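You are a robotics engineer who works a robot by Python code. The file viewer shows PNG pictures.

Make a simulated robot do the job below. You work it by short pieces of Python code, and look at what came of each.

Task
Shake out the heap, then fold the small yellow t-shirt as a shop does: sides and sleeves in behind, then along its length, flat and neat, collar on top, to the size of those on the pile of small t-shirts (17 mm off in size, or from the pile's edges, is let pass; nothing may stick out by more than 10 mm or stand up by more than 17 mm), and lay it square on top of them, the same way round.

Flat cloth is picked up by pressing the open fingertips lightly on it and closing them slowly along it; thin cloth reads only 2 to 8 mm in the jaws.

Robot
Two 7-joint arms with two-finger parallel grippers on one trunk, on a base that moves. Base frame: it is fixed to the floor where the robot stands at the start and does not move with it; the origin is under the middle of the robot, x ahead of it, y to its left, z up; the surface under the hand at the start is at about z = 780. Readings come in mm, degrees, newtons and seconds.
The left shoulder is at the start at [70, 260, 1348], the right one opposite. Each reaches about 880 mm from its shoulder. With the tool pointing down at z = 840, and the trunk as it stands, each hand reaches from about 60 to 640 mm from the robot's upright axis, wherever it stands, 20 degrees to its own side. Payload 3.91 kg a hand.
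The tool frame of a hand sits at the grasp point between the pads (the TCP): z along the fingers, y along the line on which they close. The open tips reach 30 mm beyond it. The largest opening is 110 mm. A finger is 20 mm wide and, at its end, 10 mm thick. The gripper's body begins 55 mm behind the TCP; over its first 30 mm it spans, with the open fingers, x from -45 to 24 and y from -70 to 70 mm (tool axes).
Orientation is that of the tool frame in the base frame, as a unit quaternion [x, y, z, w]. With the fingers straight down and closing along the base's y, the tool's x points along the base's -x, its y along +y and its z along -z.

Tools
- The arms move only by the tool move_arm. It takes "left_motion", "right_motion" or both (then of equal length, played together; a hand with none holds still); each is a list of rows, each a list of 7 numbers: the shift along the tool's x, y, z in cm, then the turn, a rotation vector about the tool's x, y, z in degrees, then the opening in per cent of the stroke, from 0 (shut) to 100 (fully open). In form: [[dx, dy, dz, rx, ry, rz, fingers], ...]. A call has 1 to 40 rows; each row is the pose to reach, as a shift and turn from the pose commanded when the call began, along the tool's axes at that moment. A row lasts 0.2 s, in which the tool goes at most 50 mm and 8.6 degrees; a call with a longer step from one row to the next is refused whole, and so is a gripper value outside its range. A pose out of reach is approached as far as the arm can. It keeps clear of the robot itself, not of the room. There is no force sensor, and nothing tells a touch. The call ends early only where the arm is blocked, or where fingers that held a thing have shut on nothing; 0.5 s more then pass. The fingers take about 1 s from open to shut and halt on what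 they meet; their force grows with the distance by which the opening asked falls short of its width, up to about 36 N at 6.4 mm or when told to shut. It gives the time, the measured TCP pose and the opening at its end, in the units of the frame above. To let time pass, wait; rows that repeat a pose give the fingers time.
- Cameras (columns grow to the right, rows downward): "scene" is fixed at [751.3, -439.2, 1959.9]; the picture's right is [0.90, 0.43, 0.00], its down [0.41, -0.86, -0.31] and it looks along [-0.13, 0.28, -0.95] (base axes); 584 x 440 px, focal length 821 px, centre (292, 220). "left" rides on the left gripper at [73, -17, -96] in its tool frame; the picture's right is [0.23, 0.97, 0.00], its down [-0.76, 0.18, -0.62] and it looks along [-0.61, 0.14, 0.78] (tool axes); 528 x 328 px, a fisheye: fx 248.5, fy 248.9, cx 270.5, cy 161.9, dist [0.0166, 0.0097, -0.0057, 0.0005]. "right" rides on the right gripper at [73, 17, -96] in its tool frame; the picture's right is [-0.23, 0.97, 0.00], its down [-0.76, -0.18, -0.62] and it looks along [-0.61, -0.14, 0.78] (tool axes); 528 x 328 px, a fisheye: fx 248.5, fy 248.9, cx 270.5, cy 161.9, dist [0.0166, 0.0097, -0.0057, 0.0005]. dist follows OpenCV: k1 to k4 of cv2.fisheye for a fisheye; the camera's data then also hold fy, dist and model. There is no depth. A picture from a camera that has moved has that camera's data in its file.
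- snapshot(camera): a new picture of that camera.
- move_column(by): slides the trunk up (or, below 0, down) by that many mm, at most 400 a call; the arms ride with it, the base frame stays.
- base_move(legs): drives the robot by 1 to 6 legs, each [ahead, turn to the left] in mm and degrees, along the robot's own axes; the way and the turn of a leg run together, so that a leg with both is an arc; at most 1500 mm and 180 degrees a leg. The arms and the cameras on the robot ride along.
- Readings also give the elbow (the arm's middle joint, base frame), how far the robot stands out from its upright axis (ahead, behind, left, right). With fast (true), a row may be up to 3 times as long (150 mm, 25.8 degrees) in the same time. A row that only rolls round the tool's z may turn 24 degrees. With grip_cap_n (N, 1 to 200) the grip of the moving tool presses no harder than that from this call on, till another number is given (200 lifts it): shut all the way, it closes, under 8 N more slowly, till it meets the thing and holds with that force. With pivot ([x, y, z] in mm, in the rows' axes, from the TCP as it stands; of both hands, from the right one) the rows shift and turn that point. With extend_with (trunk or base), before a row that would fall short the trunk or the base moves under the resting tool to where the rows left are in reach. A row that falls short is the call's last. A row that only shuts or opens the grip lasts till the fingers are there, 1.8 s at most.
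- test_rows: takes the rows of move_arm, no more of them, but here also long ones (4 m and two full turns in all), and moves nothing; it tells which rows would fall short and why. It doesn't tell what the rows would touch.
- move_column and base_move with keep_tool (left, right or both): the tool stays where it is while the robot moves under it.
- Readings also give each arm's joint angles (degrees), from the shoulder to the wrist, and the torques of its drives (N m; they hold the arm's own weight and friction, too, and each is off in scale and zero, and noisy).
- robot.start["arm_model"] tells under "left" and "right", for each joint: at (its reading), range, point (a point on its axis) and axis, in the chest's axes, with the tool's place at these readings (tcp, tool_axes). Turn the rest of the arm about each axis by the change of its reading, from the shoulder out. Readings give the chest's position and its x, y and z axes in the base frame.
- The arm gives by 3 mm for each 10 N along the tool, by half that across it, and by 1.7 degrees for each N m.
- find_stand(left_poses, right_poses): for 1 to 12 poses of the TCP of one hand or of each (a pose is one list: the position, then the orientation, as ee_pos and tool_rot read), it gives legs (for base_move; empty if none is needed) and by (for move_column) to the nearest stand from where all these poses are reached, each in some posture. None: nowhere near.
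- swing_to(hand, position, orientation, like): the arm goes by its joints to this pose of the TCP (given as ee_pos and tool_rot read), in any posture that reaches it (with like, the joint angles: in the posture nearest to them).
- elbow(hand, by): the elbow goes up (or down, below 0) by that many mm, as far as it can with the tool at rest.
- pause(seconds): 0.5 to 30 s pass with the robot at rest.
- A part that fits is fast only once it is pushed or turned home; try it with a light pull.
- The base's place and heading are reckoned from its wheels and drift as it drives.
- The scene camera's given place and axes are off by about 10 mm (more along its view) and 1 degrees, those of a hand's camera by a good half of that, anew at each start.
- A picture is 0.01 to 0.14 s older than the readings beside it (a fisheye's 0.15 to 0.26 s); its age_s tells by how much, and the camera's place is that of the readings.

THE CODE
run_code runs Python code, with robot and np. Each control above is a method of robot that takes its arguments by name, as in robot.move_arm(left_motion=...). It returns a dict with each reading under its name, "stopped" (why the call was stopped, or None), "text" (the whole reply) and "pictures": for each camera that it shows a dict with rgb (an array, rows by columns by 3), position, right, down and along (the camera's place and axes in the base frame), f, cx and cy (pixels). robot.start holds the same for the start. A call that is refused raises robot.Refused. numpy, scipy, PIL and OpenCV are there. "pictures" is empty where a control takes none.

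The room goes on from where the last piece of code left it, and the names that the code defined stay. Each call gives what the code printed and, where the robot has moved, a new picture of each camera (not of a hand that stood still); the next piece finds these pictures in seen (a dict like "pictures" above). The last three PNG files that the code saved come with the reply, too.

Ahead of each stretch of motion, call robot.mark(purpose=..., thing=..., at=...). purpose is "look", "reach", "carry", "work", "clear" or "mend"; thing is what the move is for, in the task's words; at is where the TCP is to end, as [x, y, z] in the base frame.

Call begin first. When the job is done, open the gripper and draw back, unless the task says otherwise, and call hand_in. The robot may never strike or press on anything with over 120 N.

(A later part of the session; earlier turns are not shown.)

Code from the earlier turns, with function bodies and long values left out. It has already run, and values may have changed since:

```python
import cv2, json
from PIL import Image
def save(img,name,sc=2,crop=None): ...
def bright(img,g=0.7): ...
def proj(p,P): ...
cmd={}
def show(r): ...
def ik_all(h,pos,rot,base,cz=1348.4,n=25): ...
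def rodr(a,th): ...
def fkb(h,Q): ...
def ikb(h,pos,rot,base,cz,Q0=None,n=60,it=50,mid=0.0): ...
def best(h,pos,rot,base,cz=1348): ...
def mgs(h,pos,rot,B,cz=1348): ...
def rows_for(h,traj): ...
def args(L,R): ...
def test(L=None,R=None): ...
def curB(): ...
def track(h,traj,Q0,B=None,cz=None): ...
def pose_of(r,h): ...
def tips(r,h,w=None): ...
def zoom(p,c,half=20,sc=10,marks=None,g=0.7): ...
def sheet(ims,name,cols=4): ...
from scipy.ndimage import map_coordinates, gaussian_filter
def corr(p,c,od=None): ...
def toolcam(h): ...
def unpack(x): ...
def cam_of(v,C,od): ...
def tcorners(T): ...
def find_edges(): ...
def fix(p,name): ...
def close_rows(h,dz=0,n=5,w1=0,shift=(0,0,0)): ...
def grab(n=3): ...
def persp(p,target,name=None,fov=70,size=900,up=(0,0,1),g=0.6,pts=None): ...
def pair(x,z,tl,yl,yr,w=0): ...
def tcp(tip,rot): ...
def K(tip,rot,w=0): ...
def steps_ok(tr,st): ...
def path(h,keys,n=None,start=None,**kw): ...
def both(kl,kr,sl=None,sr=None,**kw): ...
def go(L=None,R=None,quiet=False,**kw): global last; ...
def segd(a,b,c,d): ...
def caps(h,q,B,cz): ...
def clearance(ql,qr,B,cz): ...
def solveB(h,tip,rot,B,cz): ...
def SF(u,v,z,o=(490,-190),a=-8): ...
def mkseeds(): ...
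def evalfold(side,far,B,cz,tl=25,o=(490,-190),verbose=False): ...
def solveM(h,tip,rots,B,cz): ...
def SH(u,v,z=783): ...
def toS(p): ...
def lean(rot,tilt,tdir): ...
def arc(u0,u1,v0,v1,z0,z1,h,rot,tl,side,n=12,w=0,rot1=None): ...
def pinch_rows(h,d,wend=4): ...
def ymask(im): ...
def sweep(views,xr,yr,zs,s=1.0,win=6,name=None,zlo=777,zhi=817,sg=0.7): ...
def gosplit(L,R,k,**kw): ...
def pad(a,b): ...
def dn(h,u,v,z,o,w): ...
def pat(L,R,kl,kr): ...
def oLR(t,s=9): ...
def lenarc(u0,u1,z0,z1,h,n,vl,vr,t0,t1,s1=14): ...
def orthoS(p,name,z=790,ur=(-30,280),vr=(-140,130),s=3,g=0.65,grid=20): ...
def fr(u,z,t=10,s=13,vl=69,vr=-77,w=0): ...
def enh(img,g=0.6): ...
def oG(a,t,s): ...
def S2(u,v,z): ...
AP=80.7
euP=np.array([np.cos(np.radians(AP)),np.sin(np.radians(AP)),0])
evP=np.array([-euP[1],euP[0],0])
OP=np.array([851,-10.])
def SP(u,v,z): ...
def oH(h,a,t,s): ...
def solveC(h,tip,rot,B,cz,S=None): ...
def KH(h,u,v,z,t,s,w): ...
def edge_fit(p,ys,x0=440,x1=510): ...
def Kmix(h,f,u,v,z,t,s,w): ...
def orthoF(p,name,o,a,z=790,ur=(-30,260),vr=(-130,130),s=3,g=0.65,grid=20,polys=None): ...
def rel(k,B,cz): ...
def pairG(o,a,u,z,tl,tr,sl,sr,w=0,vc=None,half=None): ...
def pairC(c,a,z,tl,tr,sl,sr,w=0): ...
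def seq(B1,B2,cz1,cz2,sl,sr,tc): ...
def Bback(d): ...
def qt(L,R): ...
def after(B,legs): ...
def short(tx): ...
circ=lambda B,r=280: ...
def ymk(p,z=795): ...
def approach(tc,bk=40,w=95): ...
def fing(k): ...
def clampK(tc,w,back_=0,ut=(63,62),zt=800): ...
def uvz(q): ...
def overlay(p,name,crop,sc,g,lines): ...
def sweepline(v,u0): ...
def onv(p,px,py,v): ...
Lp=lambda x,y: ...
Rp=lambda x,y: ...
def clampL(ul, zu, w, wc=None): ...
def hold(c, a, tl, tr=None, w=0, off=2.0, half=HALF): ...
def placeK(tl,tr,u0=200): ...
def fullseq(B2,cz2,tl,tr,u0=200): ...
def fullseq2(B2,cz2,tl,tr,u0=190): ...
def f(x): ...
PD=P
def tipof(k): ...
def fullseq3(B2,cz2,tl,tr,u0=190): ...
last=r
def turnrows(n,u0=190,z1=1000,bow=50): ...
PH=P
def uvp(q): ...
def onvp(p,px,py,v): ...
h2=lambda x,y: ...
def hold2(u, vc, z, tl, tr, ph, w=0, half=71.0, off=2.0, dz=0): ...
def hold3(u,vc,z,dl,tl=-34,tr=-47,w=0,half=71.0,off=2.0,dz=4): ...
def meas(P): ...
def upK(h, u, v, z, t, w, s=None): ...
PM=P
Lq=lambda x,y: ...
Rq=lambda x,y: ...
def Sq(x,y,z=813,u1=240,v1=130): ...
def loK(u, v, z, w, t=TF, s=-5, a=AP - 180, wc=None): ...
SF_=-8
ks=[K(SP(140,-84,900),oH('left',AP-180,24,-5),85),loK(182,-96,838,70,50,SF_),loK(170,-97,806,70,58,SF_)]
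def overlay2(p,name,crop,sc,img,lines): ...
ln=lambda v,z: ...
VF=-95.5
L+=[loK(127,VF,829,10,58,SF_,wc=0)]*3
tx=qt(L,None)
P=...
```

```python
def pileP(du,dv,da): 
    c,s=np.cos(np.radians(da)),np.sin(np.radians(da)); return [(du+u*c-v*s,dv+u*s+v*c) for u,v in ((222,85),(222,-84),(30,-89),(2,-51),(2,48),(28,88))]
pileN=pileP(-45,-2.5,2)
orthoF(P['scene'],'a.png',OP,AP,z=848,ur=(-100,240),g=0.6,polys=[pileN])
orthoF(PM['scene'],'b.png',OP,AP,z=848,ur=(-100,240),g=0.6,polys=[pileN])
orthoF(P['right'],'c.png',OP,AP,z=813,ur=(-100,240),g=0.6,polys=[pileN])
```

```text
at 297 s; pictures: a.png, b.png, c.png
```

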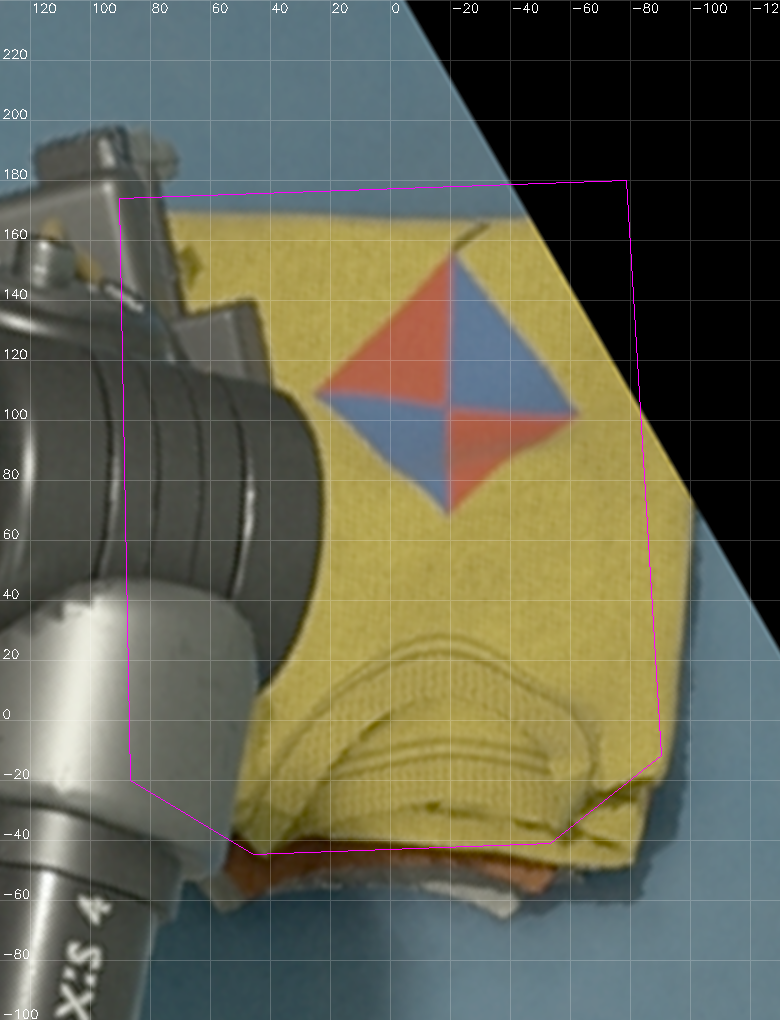

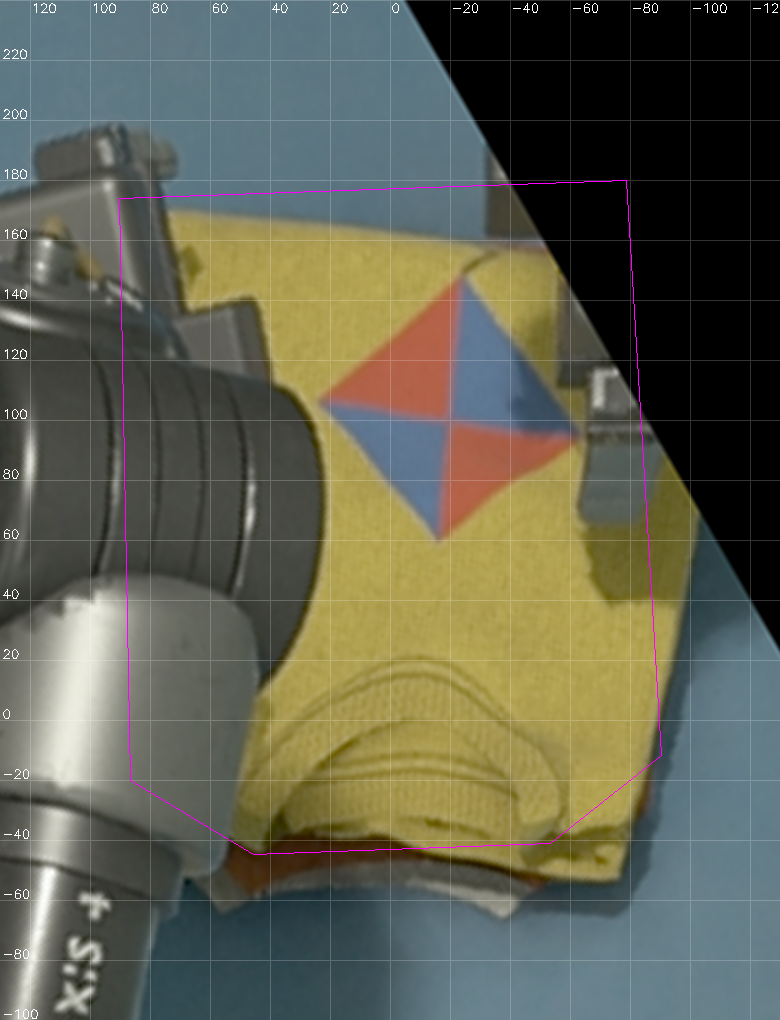

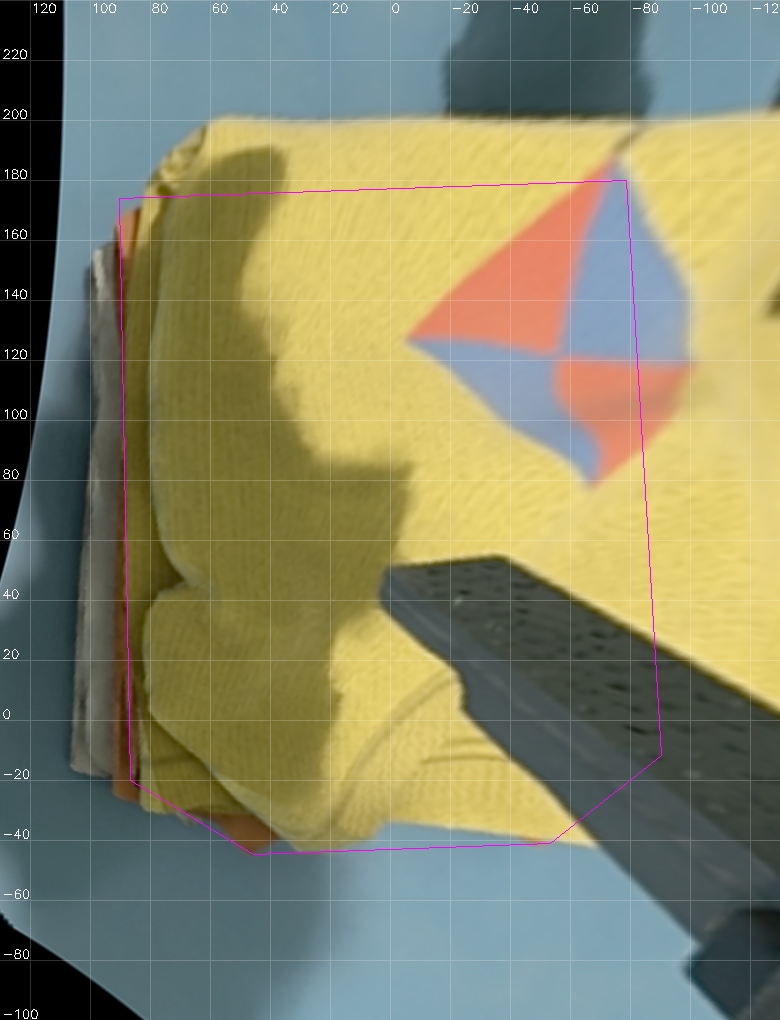

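```python
L=[loK(u,v,z,10,58,SF_+ds,wc=0) for u,v,z,ds in ((128,VF,836,0),(130,-92,840,1),(132,-86,840,2),(134,-80,839,3),(134.5,-78,838,3.5))]
tx=qt(L,None); print(tx)
if 'fall short' not in tx:
    robot.mark(purpose='mend',thing='yellow t-shirt: draw it square on the pile',at=[float(x) for x in np.round(L[-1][0])])
    r=go(L); P=grab(4)
    orthoF(P['scene'],'a.png',OP,AP,z=848,ur=(-100,240),g=0.6,polys=[pileN])
    orthoF(P['right'],'b.png',OP,AP,z=813,ur=(-100,240),g=0.6,polys=[pileN])
    save(enh(P['left']['rgb'],0.55),'c.png',2)
```

```text
every row is in reach
t 298.2 stopped None base [363.3, 46.4, -16.4] chest [364.5, 47.7, 1294.8]
left [951.1, 133.7, 858.0] err [ 0.   0.8 -0.1] 0.3 w 8.2 j [63.4, 49.1, -107.0, 80.1, -8.3, 31.2, -42.2] elb [807.0, 466.0, 1166.0]
right [792.4, 71.4, 935.0] err [ 0.7  1.1 -0.2] 0.1 w 100.3 j [60.4, 0.1, -80.2, 98.7, -66.5, -34.9, 151.8] elb [685.0, -287.0, 1112.0]
at 299 s; pictures: scene, left, a.png, b.png, c.png
```

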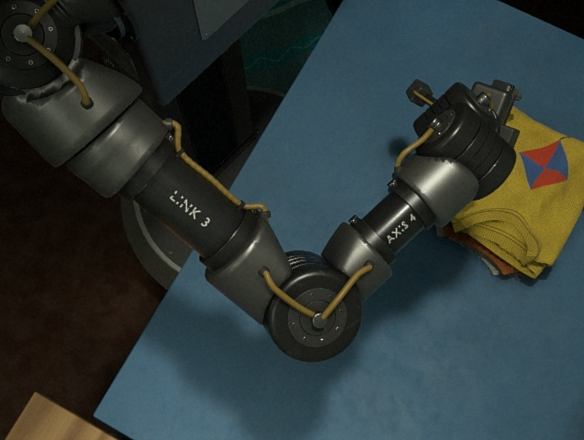

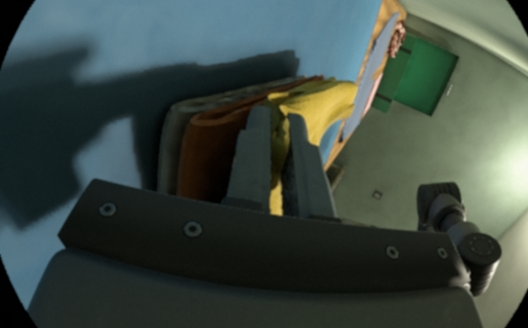

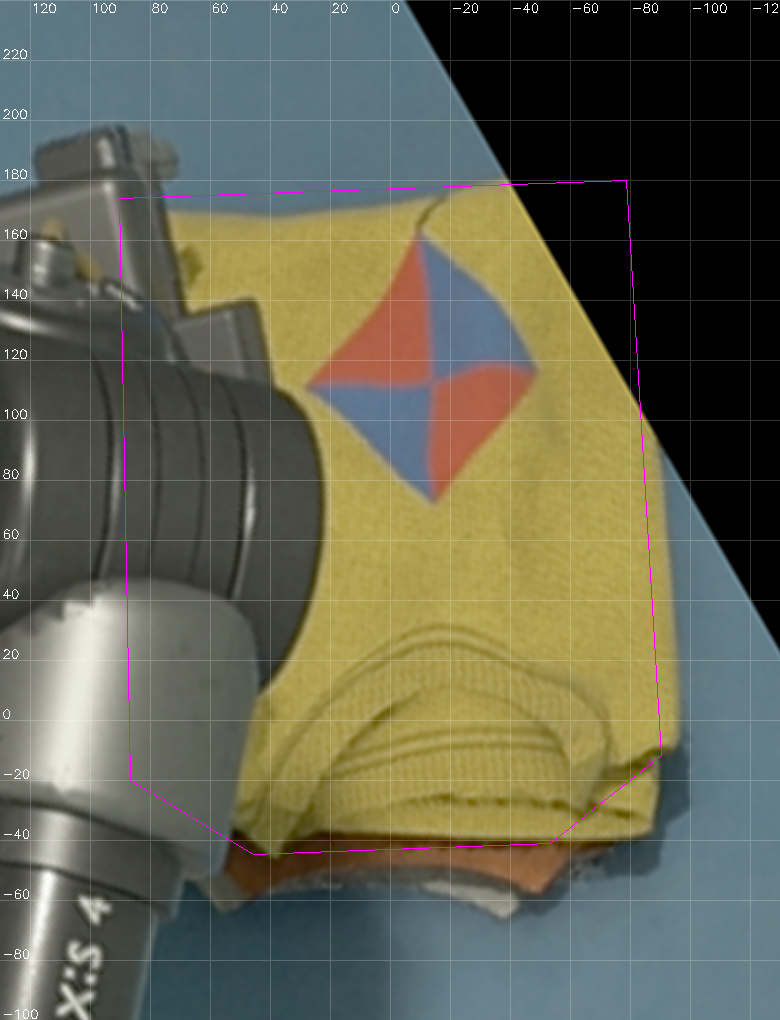

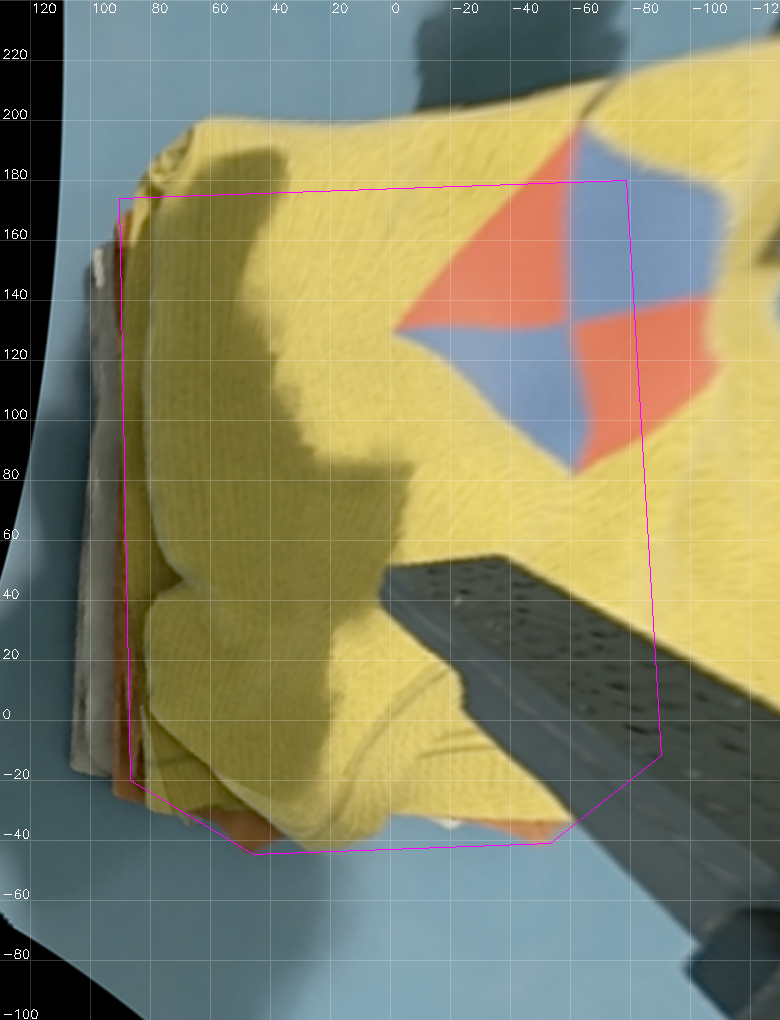

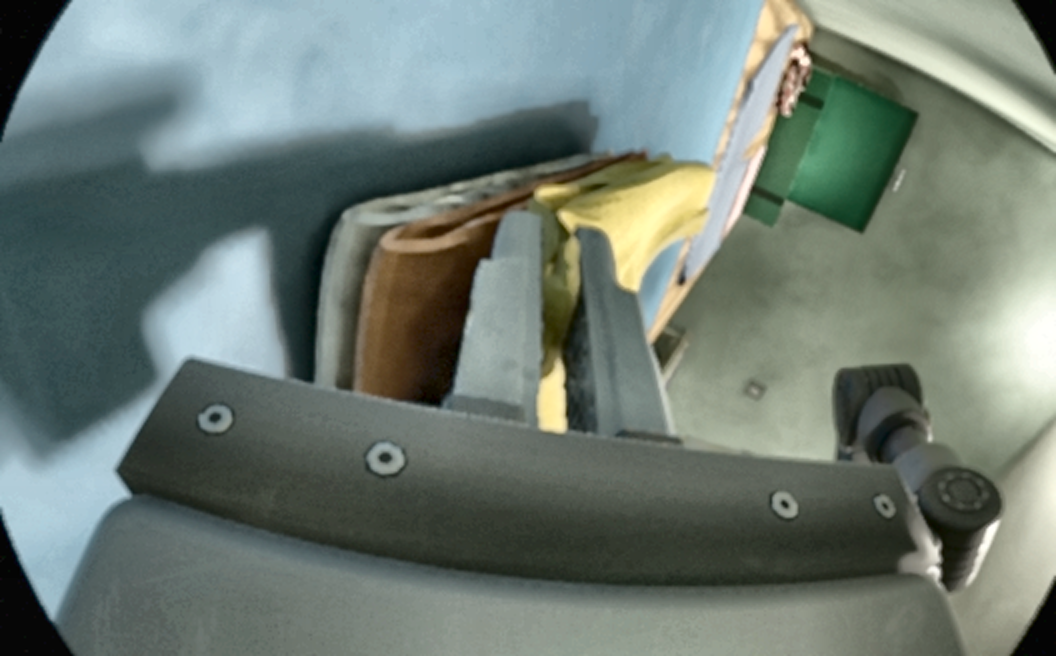

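```python
def sweepF(views,o,a,ur,vr,zs,name=None,z0=814,zlo=10,zhi=60,win=6,sg=0.7,step=20,cmin=0.3):
    H=int(ur[1]-ur[0]);W=int(vr[1]-vr[0]); U=ur[1]-np.arange(H); V=vr[1]-np.arange(W)
    e1=np.array([np.cos(np.radians(a)),np.sin(np.radians(a)),0]); e2=np.array([-e1[1],e1[0],0])
    G=[np.log(p['rgb'].astype(np.float32)[...,:2].sum(2)+20) for p in views]
    M=[(ymask(p['rgb'])|((p['rgb'].max(2).astype(int)-p['rgb'].min(2)>45)&(p['rgb'][...,0]>p['rgb'][...,2]))).astype(np.float32) for p in views]; vol=[]
    for z in zs:
        Pw=np.array([o[0],o[1],z])[None,None,:]+U[:,None,None]*e1+V[None,:,None]*e2; ims=[];ms=[]
        for p,g,m in zip(views,G,M):
            uv=proj(p,Pw).astype(np.float32); a_=cv2.remap(g,uv[...,0],uv[...,1],cv2.INTER_LINEAR); mm=cv2.remap(m,uv[...,0],uv[...,1],cv2.INTER_LINEAR)>0.9
            a_=gaussian_filter(a_*mm,sg)/(gaussian_filter(mm*1.,sg)+1e-6)-gaussian_filter(a_*mm,3.5)/(gaussian_filter(mm*1.,3.5)+1e-6)
            ims.append(np.tanh(a_/0.03)*mm); ms.append(mm)
        tot=np.zeros((H,W));cnt=np.zeros((H,W))
        for i in range(len(views)):
            for j in range(i):
                m=(ms[i]&ms[j])*1.; gw=lambda v:gaussian_filter(v*m,win*0.7)
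                c=gw(ims[i]*ims[j])/np.sqrt(gw(ims[i]**2)*gw(ims[j]**2)+1e-6); w=gw(np.ones((H,W))); tot+=c*w;cnt+=w
        vol.append(tot/(cnt+0.3))
    vol=np.array(vol); Z=np.array(zs)[vol.argmax(0)].astype(float); conf=vol.max(0)
    if name:
        im=cv2.applyColorMap(np.clip((Z-z0-zlo)/(zhi-zlo)*255,0,255).astype(np.uint8),cv2.COLORMAP_TURBO)[...,::-1].copy(); im[conf<cmin]=40
        im=cv2.resize(im,None,fx=3,fy=3,interpolation=cv2.INTER_NEAREST)
        for u in range(int(np.ceil(ur[0]/step))*step,ur[1],step):
            cv2.putText(im,str(u),(0,int((ur[1]-u)*3)),0,0.4,(255,255,255),1)
            for v in range(int(np.ceil(vr[0]/step))*step,vr[1],step):
                i,j=int(ur[1]-u),int(vr[1]-v)
                if i<H and j<W and conf[i,j]>cmin: cv2.putText(im,str(int(round(Z[i,j]-z0))),(j*3-8,i*3+4),0,0.45,(0,0,0),1)
        for v in range(int(np.ceil(vr[0]/step))*step,vr[1],step): cv2.putText(im,str(v),(int((vr[1]-v)*3)-12,12),0,0.4,(255,255,255),1)
        Image.fromarray(im).save(name)
    return Z,conf
P=grab(8)
Z,c=sweepF([P['scene'],P['right']],OP,AP,(-70,200),(-120,120),np.arange(815,885,1.0),'a.png',win=8)
save(enh(P['right']['rgb'],0.55),'b.png',3,(40,0,400,260))
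```

```text
at 299 s; pictures: a.png, b.png
```

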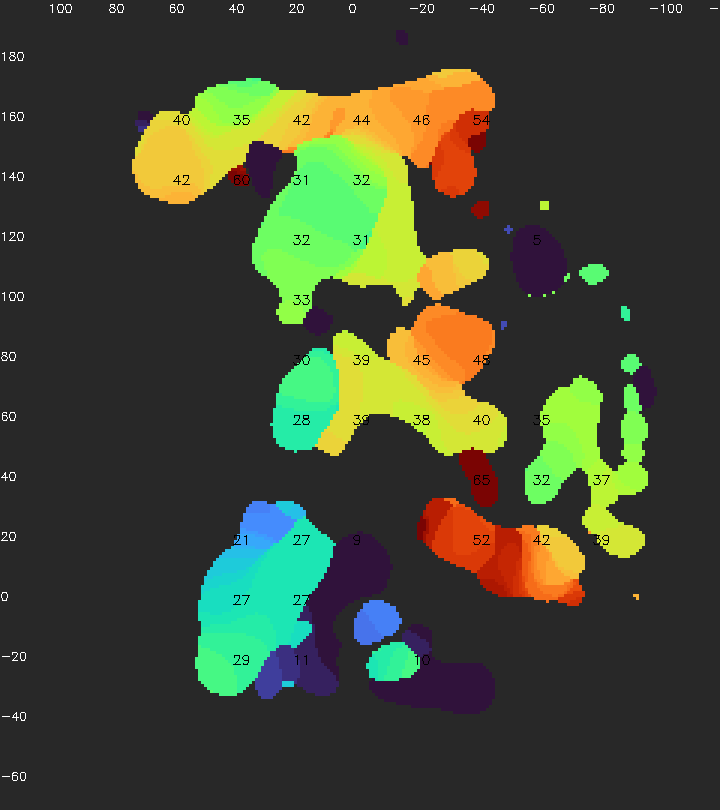

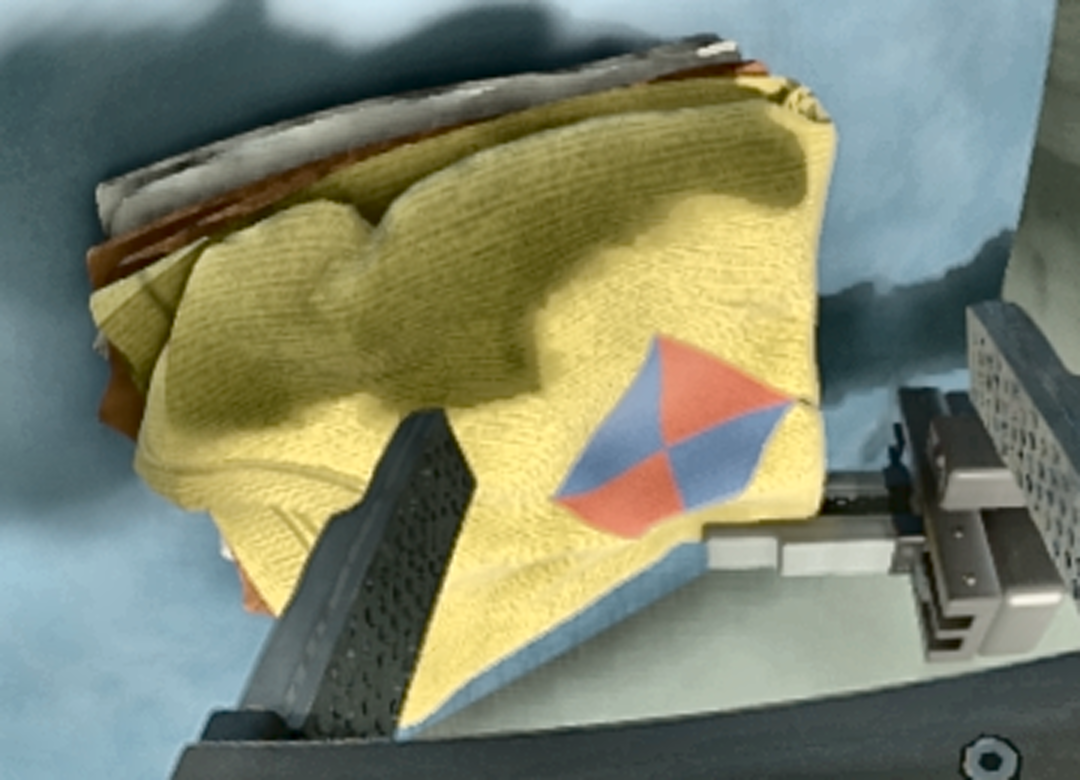

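```python
for yaw in (0,20,40,60,90):
  for s in (15,28):
    out=[]
    for (u,v) in ((100,-25),(110,25),(110,70),(20,60),(10,-40)):
        o=oH('right',AP-180+yaw,0,s)
        tx=qt(None,[K(SP(u,v,880),o,90),K(SP(u,v,830),o,90)]); out.append('ok' if 'fall short' not in tx else short(tx)[14:62])
    print(yaw,s,out)
```

```text
0 15 ["2 (row 1: the arm would meet the robot's body; s", '2 (row 1: joint 2, 5 at its end ; short by 10.0 ', '2 (row 1: joint 5, 7 at its end ; short by 18.0 ', '2 (row 1: joint 5, 7 at its end ; short by 24.0 ', 'ok']
0 28 ["2 (row 1: the arm would meet the robot's body; s", '2 (row 1: joint 5, 7 at its end ; short by 12.0 ', '2 (row 1: joint 5, 7 at its end ; short by 24.0 ', '2 (row 1: joint 5, 7 at its end ; short by 28.0 ', 'ok']
20 15 ["row 2: the arm would meet the robot's body; shor", "row 2: the arm would meet the robot's body; shor", "row 2: the arm would meet the robot's body; shor", 'ok', 'ok']
20 28 ['ok', 'ok', 'ok', 'ok', 'ok']
40 15 ['ok', 'ok', 'ok', 'ok', 'ok']
40 28 ['ok', 'ok', 'ok', 'ok', 'ok']
60 15 ['ok', 'ok', 'ok', 'ok', 'ok']
60 28 ['ok', 'ok', 'ok', 'ok', 'ok']
90 15 ['ok', 'ok', 'ok', 'ok', 'ok']
90 28 ['ok', 'ok', 'ok', 'ok', 'ok']
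at 299 s; pictures: scene
```

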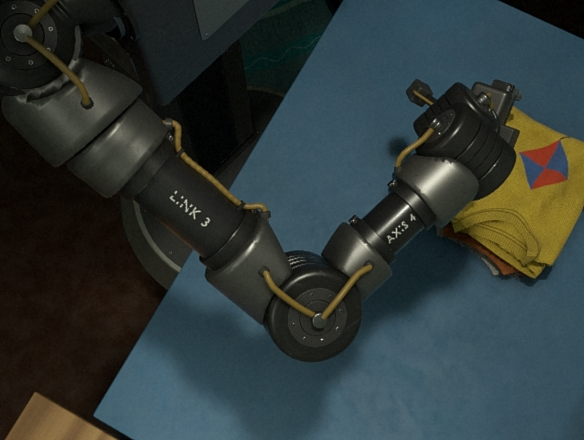

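```python
oS=oH('right',AP-180+24,0,28)
def RS(u,v,zl,w=70): return K(SP(u,v,zl+4.7),oS,w)
R=path('right',[K(SP(92,20,905),oH('right',AP-180+22,-14,24),85),RS(103,-38,882),RS(104,-42,866)],v=34,w=7)
R+=[RS(105,-39,851),RS(106,-30,843),RS(107,-15,839),RS(108,3,837),RS(108,22,836),RS(108,40,836),RS(108,54,837),RS(108,62,846),RS(106,64,870)]
tx=qt(None,R); print(tx,len(R),steps_ok(R,cmd['right']))
Bn,czn=curB(); _,_,lg=track('right',R,last['right_joint angles']); print([int(clearance(last['left_joint angles'],l[0][0],Bn,czn)) for l in lg])
```

```text
every row is in reach 16 True
[122, 109, 96, 75, 50, 31, 21, 17, 22, 35, 52, 70, 88, 101, 110, 112]
at 299 s; pictures: scene
```

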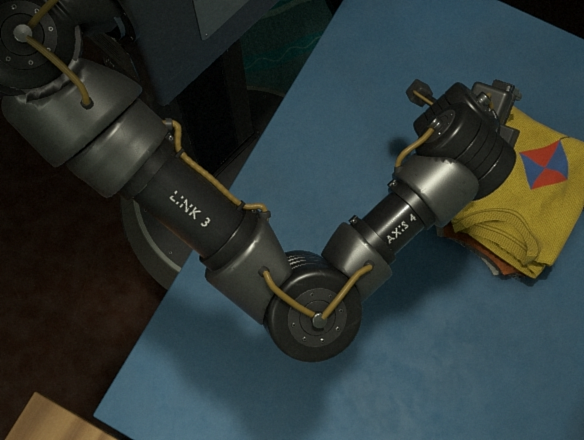

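```python
from scipy.spatial import cKDTree
gx,gy,gz=np.meshgrid(np.linspace(-45,24,12),np.linspace(-72,72,22),np.linspace(-110,-55,8)); BOX=np.c_[gx.ravel(),gy.ravel(),gz.ravel()]
def gpts(k):
    fx,fy,fz=np.meshgrid([-12,0,12],[-1,1],np.linspace(-55,30,14)); F=np.c_[fx.ravel(),fy.ravel()*(k[2]/2+12),fz.ravel()]
    return k[0]+k[1].apply(np.vstack([BOX,F]))
def gap(kl,kr): return cKDTree(gpts(kl)).query(gpts(kr))[0].min()
print([int(gap(cmd['left'],k)) for k in R])
def mk(u0,v0):
    R=path('right',[K(SP(85,20,905),oH('right',AP-180+22,-14,24),85),RS(u0-2,v0+4,882),RS(u0,v0,866)],v=34,w=7)
    return R+[RS(u0+1,v0+2,851),RS(u0+4,v0+9,843),RS(105,-12,839),RS(108,5,837),RS(108,22,836),RS(108,40,836),RS(108,54,837),RS(108,62,846),RS(106,64,870)]
for u0,v0 in ((96,-36),(92,-36),(96,-30)):
    print(u0,v0,[int(gap(cmd['left'],k)) for k in mk(u0,v0)])
```

```text
[93, 81, 66, 49, 34, 28, 18, 13, 20, 33, 50, 67, 83, 96, 103, 108]
96 -36 [93, 81, 69, 55, 43, 36, 26, 20, 25, 37, 51, 67, 83, 96, 103, 108]
92 -36 [93, 81, 69, 55, 45, 38, 27, 22, 27, 37, 51, 67, 83, 96, 103, 108]
96 -30 [93, 80, 68, 56, 46, 40, 30, 26, 30, 37, 51, 67, 83, 96, 103, 108]
at 299 s; pictures: none, as the robot has not moved
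```

```python
R=mk(94,-34)
tx=qt(None,R); print(tx)
if 'fall short' not in tx:
    robot.mark(purpose='work',thing='yellow t-shirt: smooth it flat on the pile',at=[float(x) for x in np.round(R[-1][0])])
    r=go(None,R); P=grab(5)
    orthoF(P['scene'],'a.png',OP,AP,z=845,ur=(-100,240),g=0.6,polys=[pileN])
    orthoF(P['right'],'b.png',OP,AP,z=813,ur=(-100,240),g=0.6,polys=[pileN])
    save(np.vstack([bright(P['left']['rgb'],0.55),bright(P['right']['rgb'],0.55)]),'c.png',2)
    print(uvp(P['right']['position']))
```

```text
every row is in reach
t 302.3 stopped None base [363.3, 46.4, -16.4] chest [364.4, 47.8, 1294.9]
left [950.8, 133.2, 858.2] err [-0.3  0.3  0.1] 0.3 w 8.2 j [63.4, 49.1, -107.0, 80.2, -8.3, 31.1, -42.2] elb [807.0, 466.0, 1166.0]
right [791.5, 102.1, 900.9] err [ 0.2  0.7 -0.3] 0.3 w 70.3 j [64.6, -18.4, -94.6, 86.0, -80.9, -51.1, 157.7] elb [702.0, -168.0, 1143.0]
[ 72.2 177.6 945.2]
at 303 s; pictures: scene, right, a.png, b.png, c.png
```

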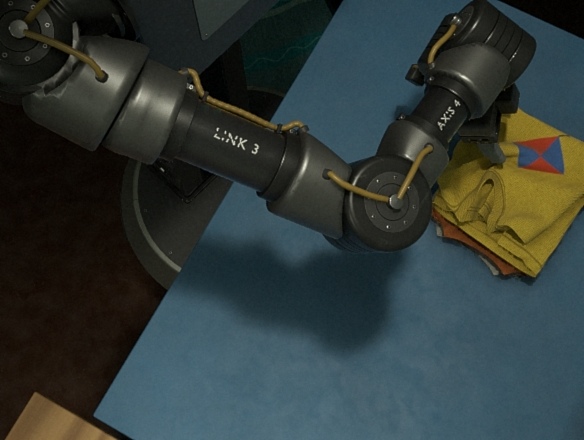

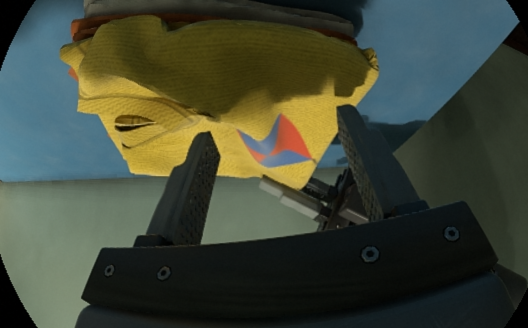

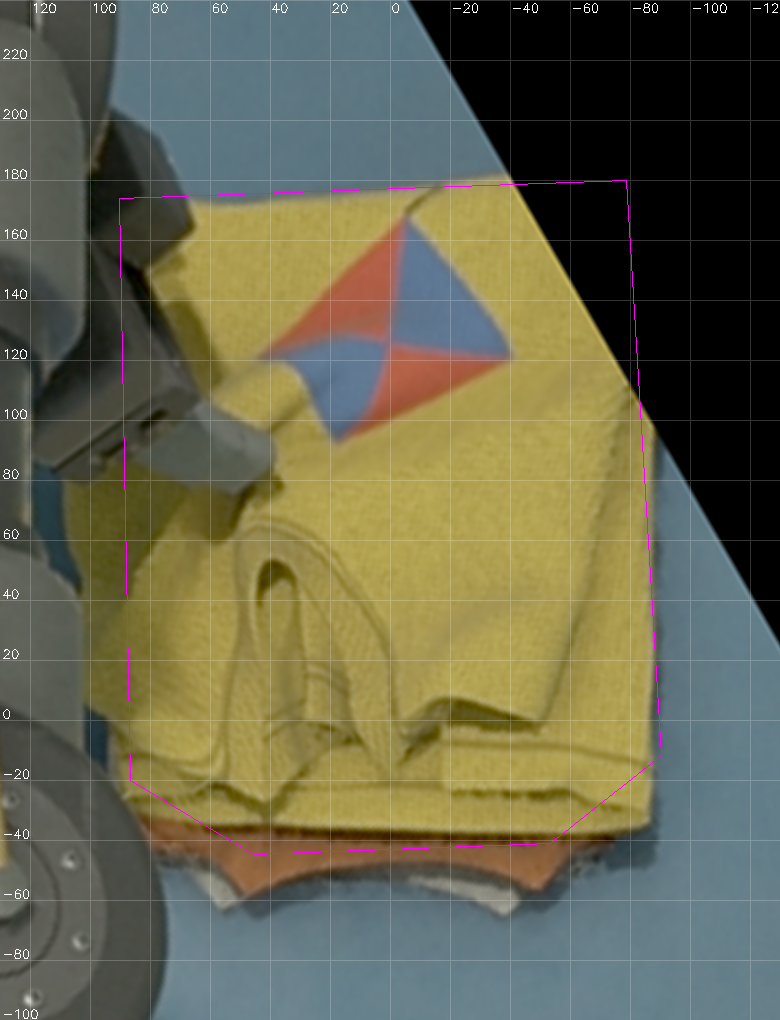

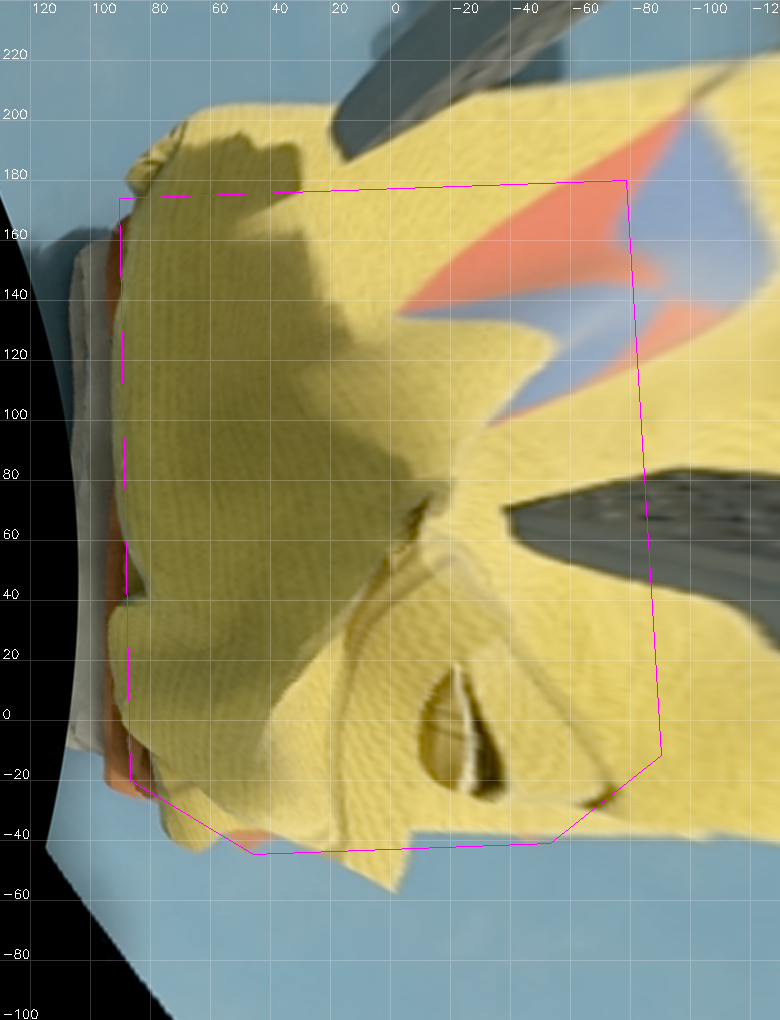

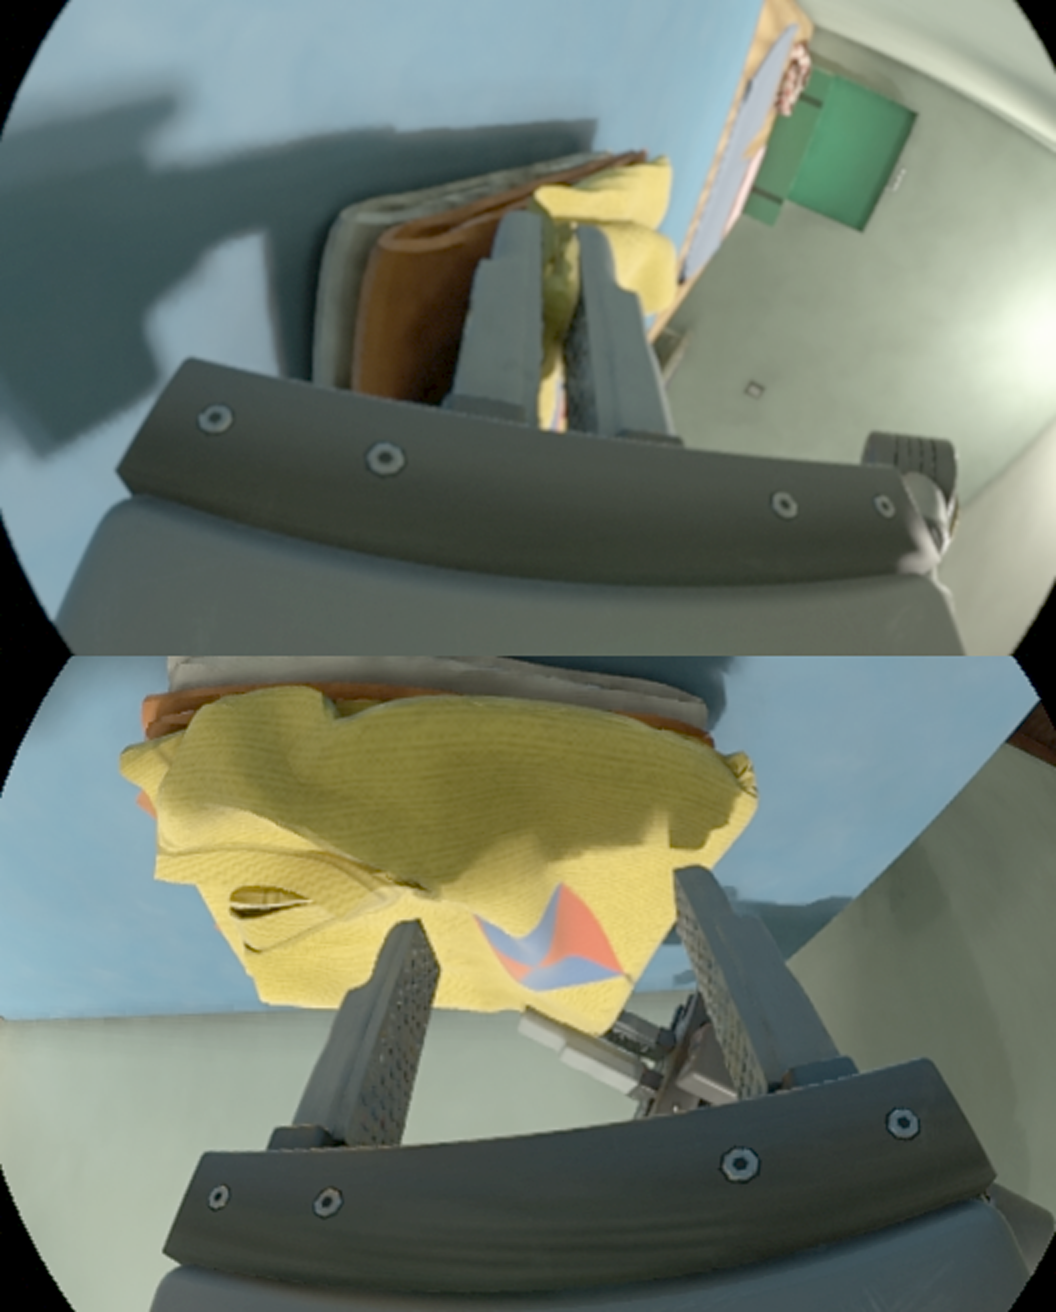

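```python
PS=P
def oV(yaw=90,s=8,t=0): return oH('right',AP-180+yaw,t,s)
for yaw,s,t in ((100,8,0),(100,0,0),(100,8,8),(100,8,-8)):
    o=oV(yaw,s,t)
    print(yaw,s,t,np.round(o.apply([0,0,1])@np.array([euP,evP]).T,2),short(qt(None,[K(SP(20,-40,885),o,40),K(SP(18,-41,838),o,26),K(SP(0,-70,858),o,0),K(SP(-10,-88,842),o,0)])))
o=oV(100,8,0)
R=path('right',[K(SP(75,20,900),oH('right',AP-180+60,0,18),55),K(SP(20,-40,892),o,40)],v=36,w=7.5)
tx=qt(None,R); print(tx,len(R),[int(gap(cmd['left'],k)) for k in R])
if 'fall short' not in tx:
    robot.mark(purpose='mend',thing='far shoulder of the yellow t-shirt (dragged inward)',at=[float(x) for x in np.round(K(SP(18,-41,838),o,26)[0])])
    r=go(None,R); P=grab(5)
    orthoF(P['scene'],'a.png',OP,AP,z=845,ur=(-100,240),g=0.6,polys=[pileN])
    orthoF(P['right'],'b.png',OP,AP,z=842,ur=(-70,200),g=0.6,polys=[pileN])
    save(enh(P['right']['rgb'],0.55),'c.png',2)
    print(uvp(P['right']['position']))
```

```text
100 8 0 [0.14 0.02] every row is in reach
100 0 0 [0. 0.] right: row 2, 3, 4 (row 2: joint 2 at its end ; short by 10.0 mm and 0.0 degrees; the last pose is in reach wi
100 8 8 [ 0.16 -0.11] every row is in reach
100 8 -8 [0.11 0.16] right: row 2, 3, 4 (row 2: joint 2 at its end ; short by 35.0 mm and 0.0 degrees; the last pose is in reach wi
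every row is in reach 13 [106, 102, 100, 98, 95, 92, 89, 87, 87, 88, 91, 94, 96]
t 305.9 stopped None base [363.3, 46.4, -16.4] chest [364.5, 47.4, 1295.3]
left [950.6, 132.9, 858.1] err [-0.5 -0.   0. ] 0.3 w 8.2 j [63.4, 49.1, -107.0, 80.1, -8.3, 31.1, -42.2] elb [807.0, 466.0, 1166.0]
right [894.3, 0.0, 922.0] err [0.5 0.9 0.3] 0.4 w 40.8 j [83.8, -15.3, -106.5, 56.1, -67.7, 7.9, 56.1] elb [734.0, -199.0, 1248.0]
[-67.9 -42.3 999.9]
at 306 s; pictures: scene, right, a.png, b.png, c.png
```

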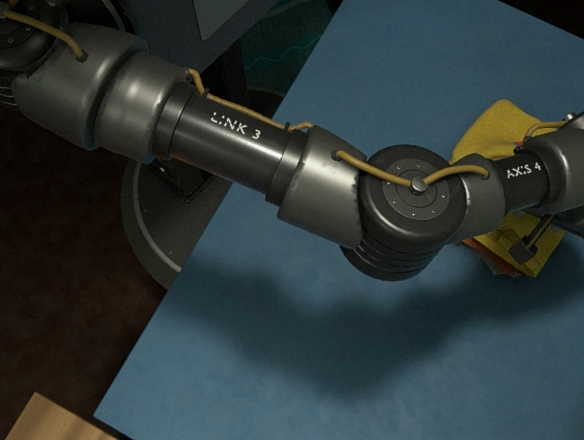

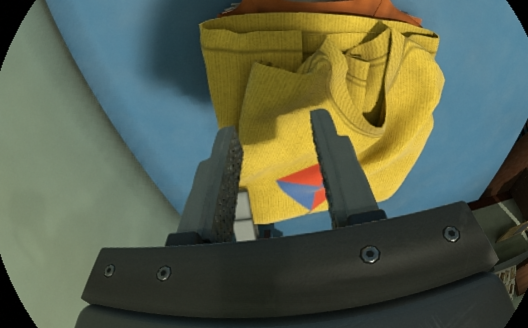

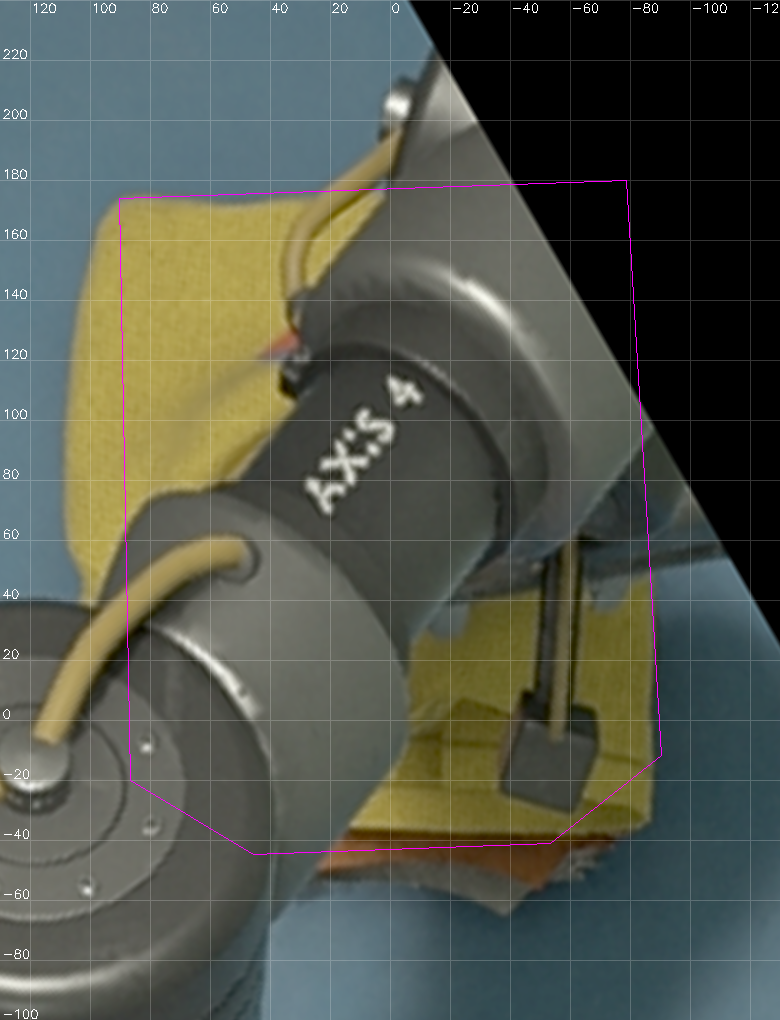

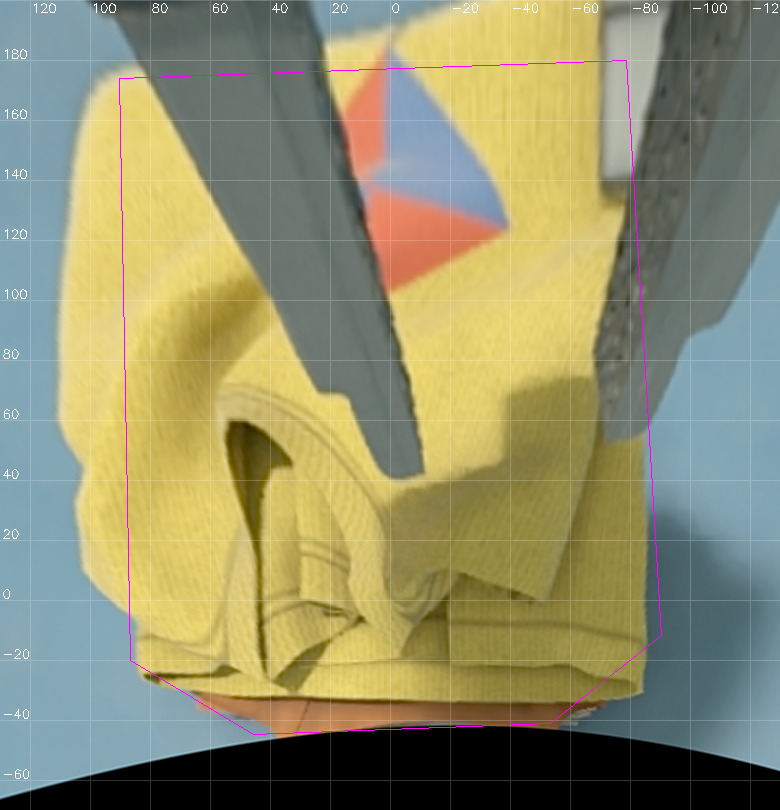

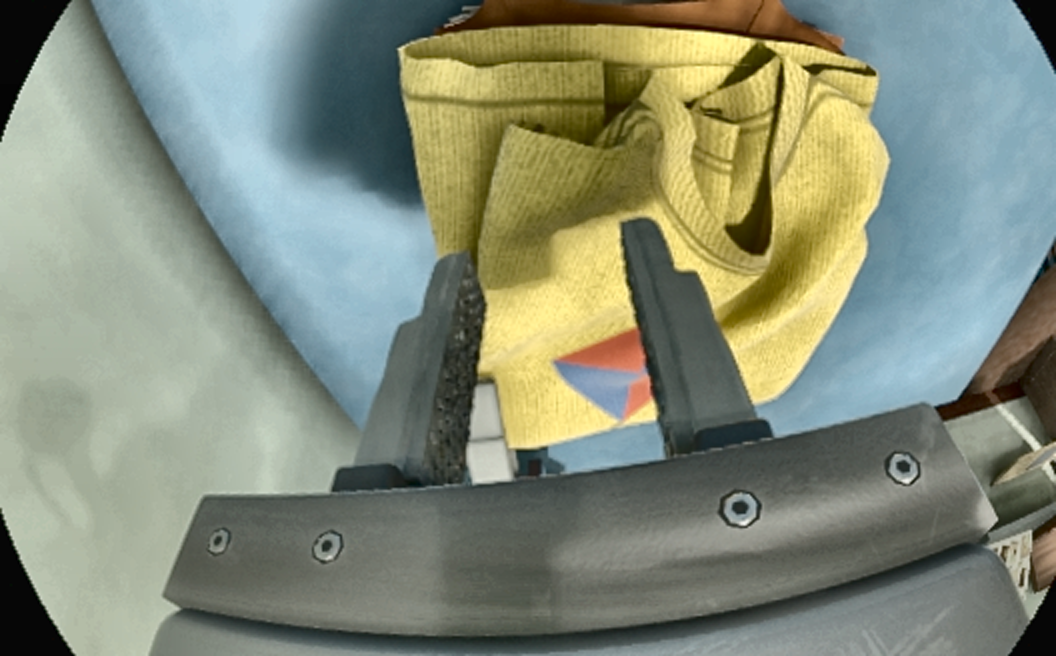

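```python
PT=grab(8)
Z,c=sweepF([PS['scene'],PT['right'],PS['right']],OP,AP,(-60,190),(-110,125),np.arange(815,880,1.0),'a.png',win=6,zlo=5,zhi=55,cmin=0.25)
Z2,c2=sweepF([PT['right'],PS['right']],OP,AP,(-60,190),(-110,125),np.arange(815,880,1.0),'b.png',win=6,zlo=5,zhi=55,cmin=0.3)
save(enh(PT['right']['rgb'],0.55),'c.png',6,(190,5,345,150))
```

```text
at 306 s; pictures: a.png, b.png, c.png
```

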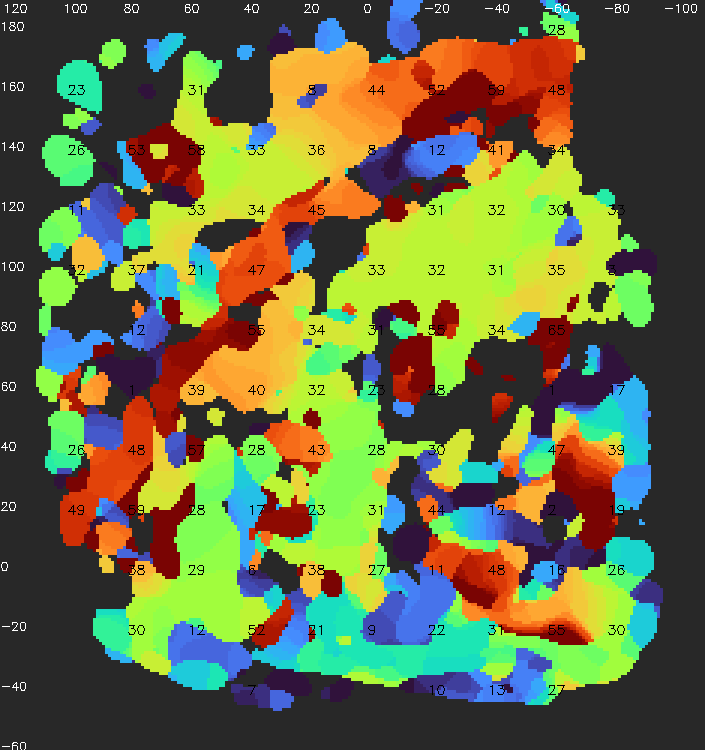

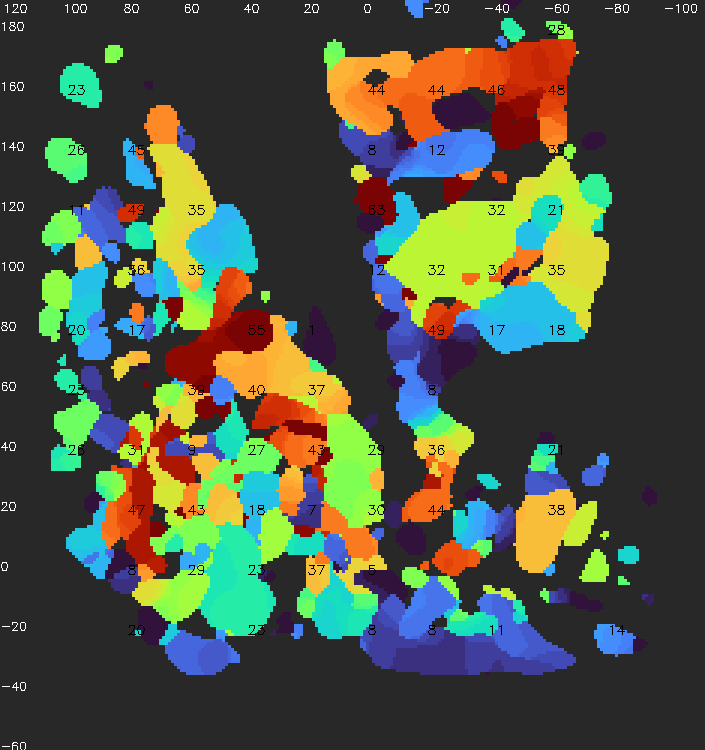

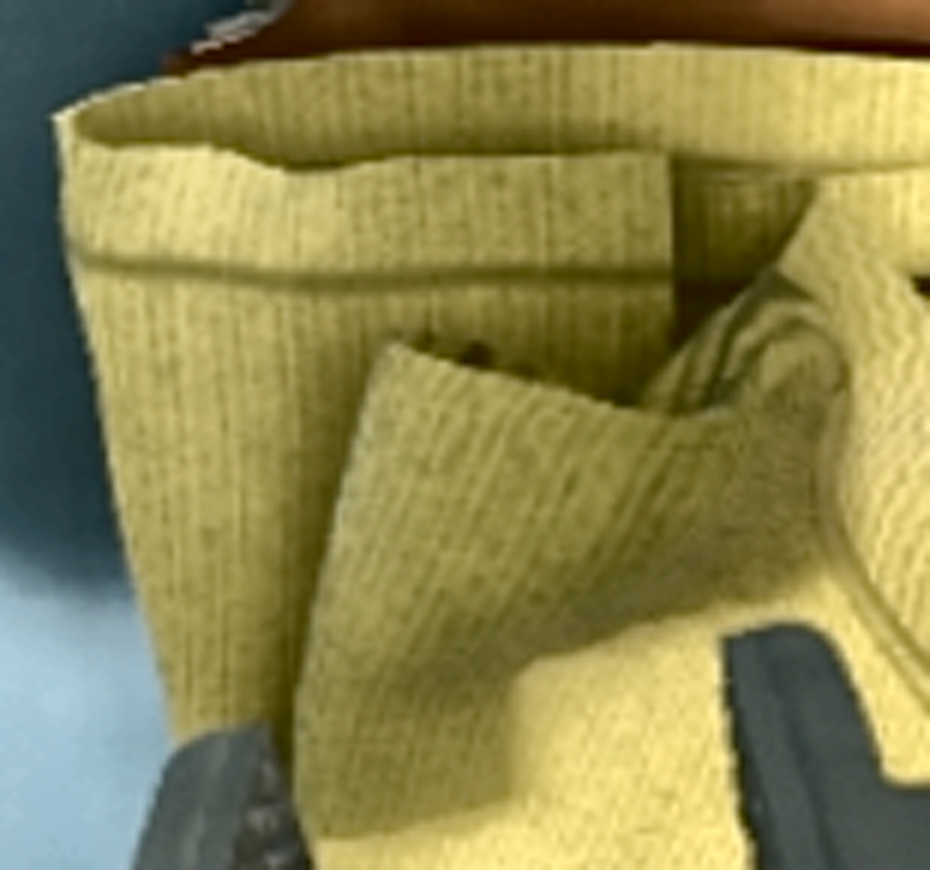

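```python
Z,c=sweepF([PH['left'],PH['right']],OP,AP,(-10,215),(-100,100),np.arange(800,840,0.5),'a.png',win=12,zlo=-8,zhi=18,cmin=0.15,sg=0.9)
Z,c=sweepF([PH['left'],PH['right'],PD['right'],PD['scene']],OP,AP,(-10,230),(-100,100),np.arange(800,840,0.5),'b.png',win=12,zlo=-8,zhi=18,cmin=0.12,sg=1.1)
```

```text
at 306 s; pictures: a.png, b.png
```

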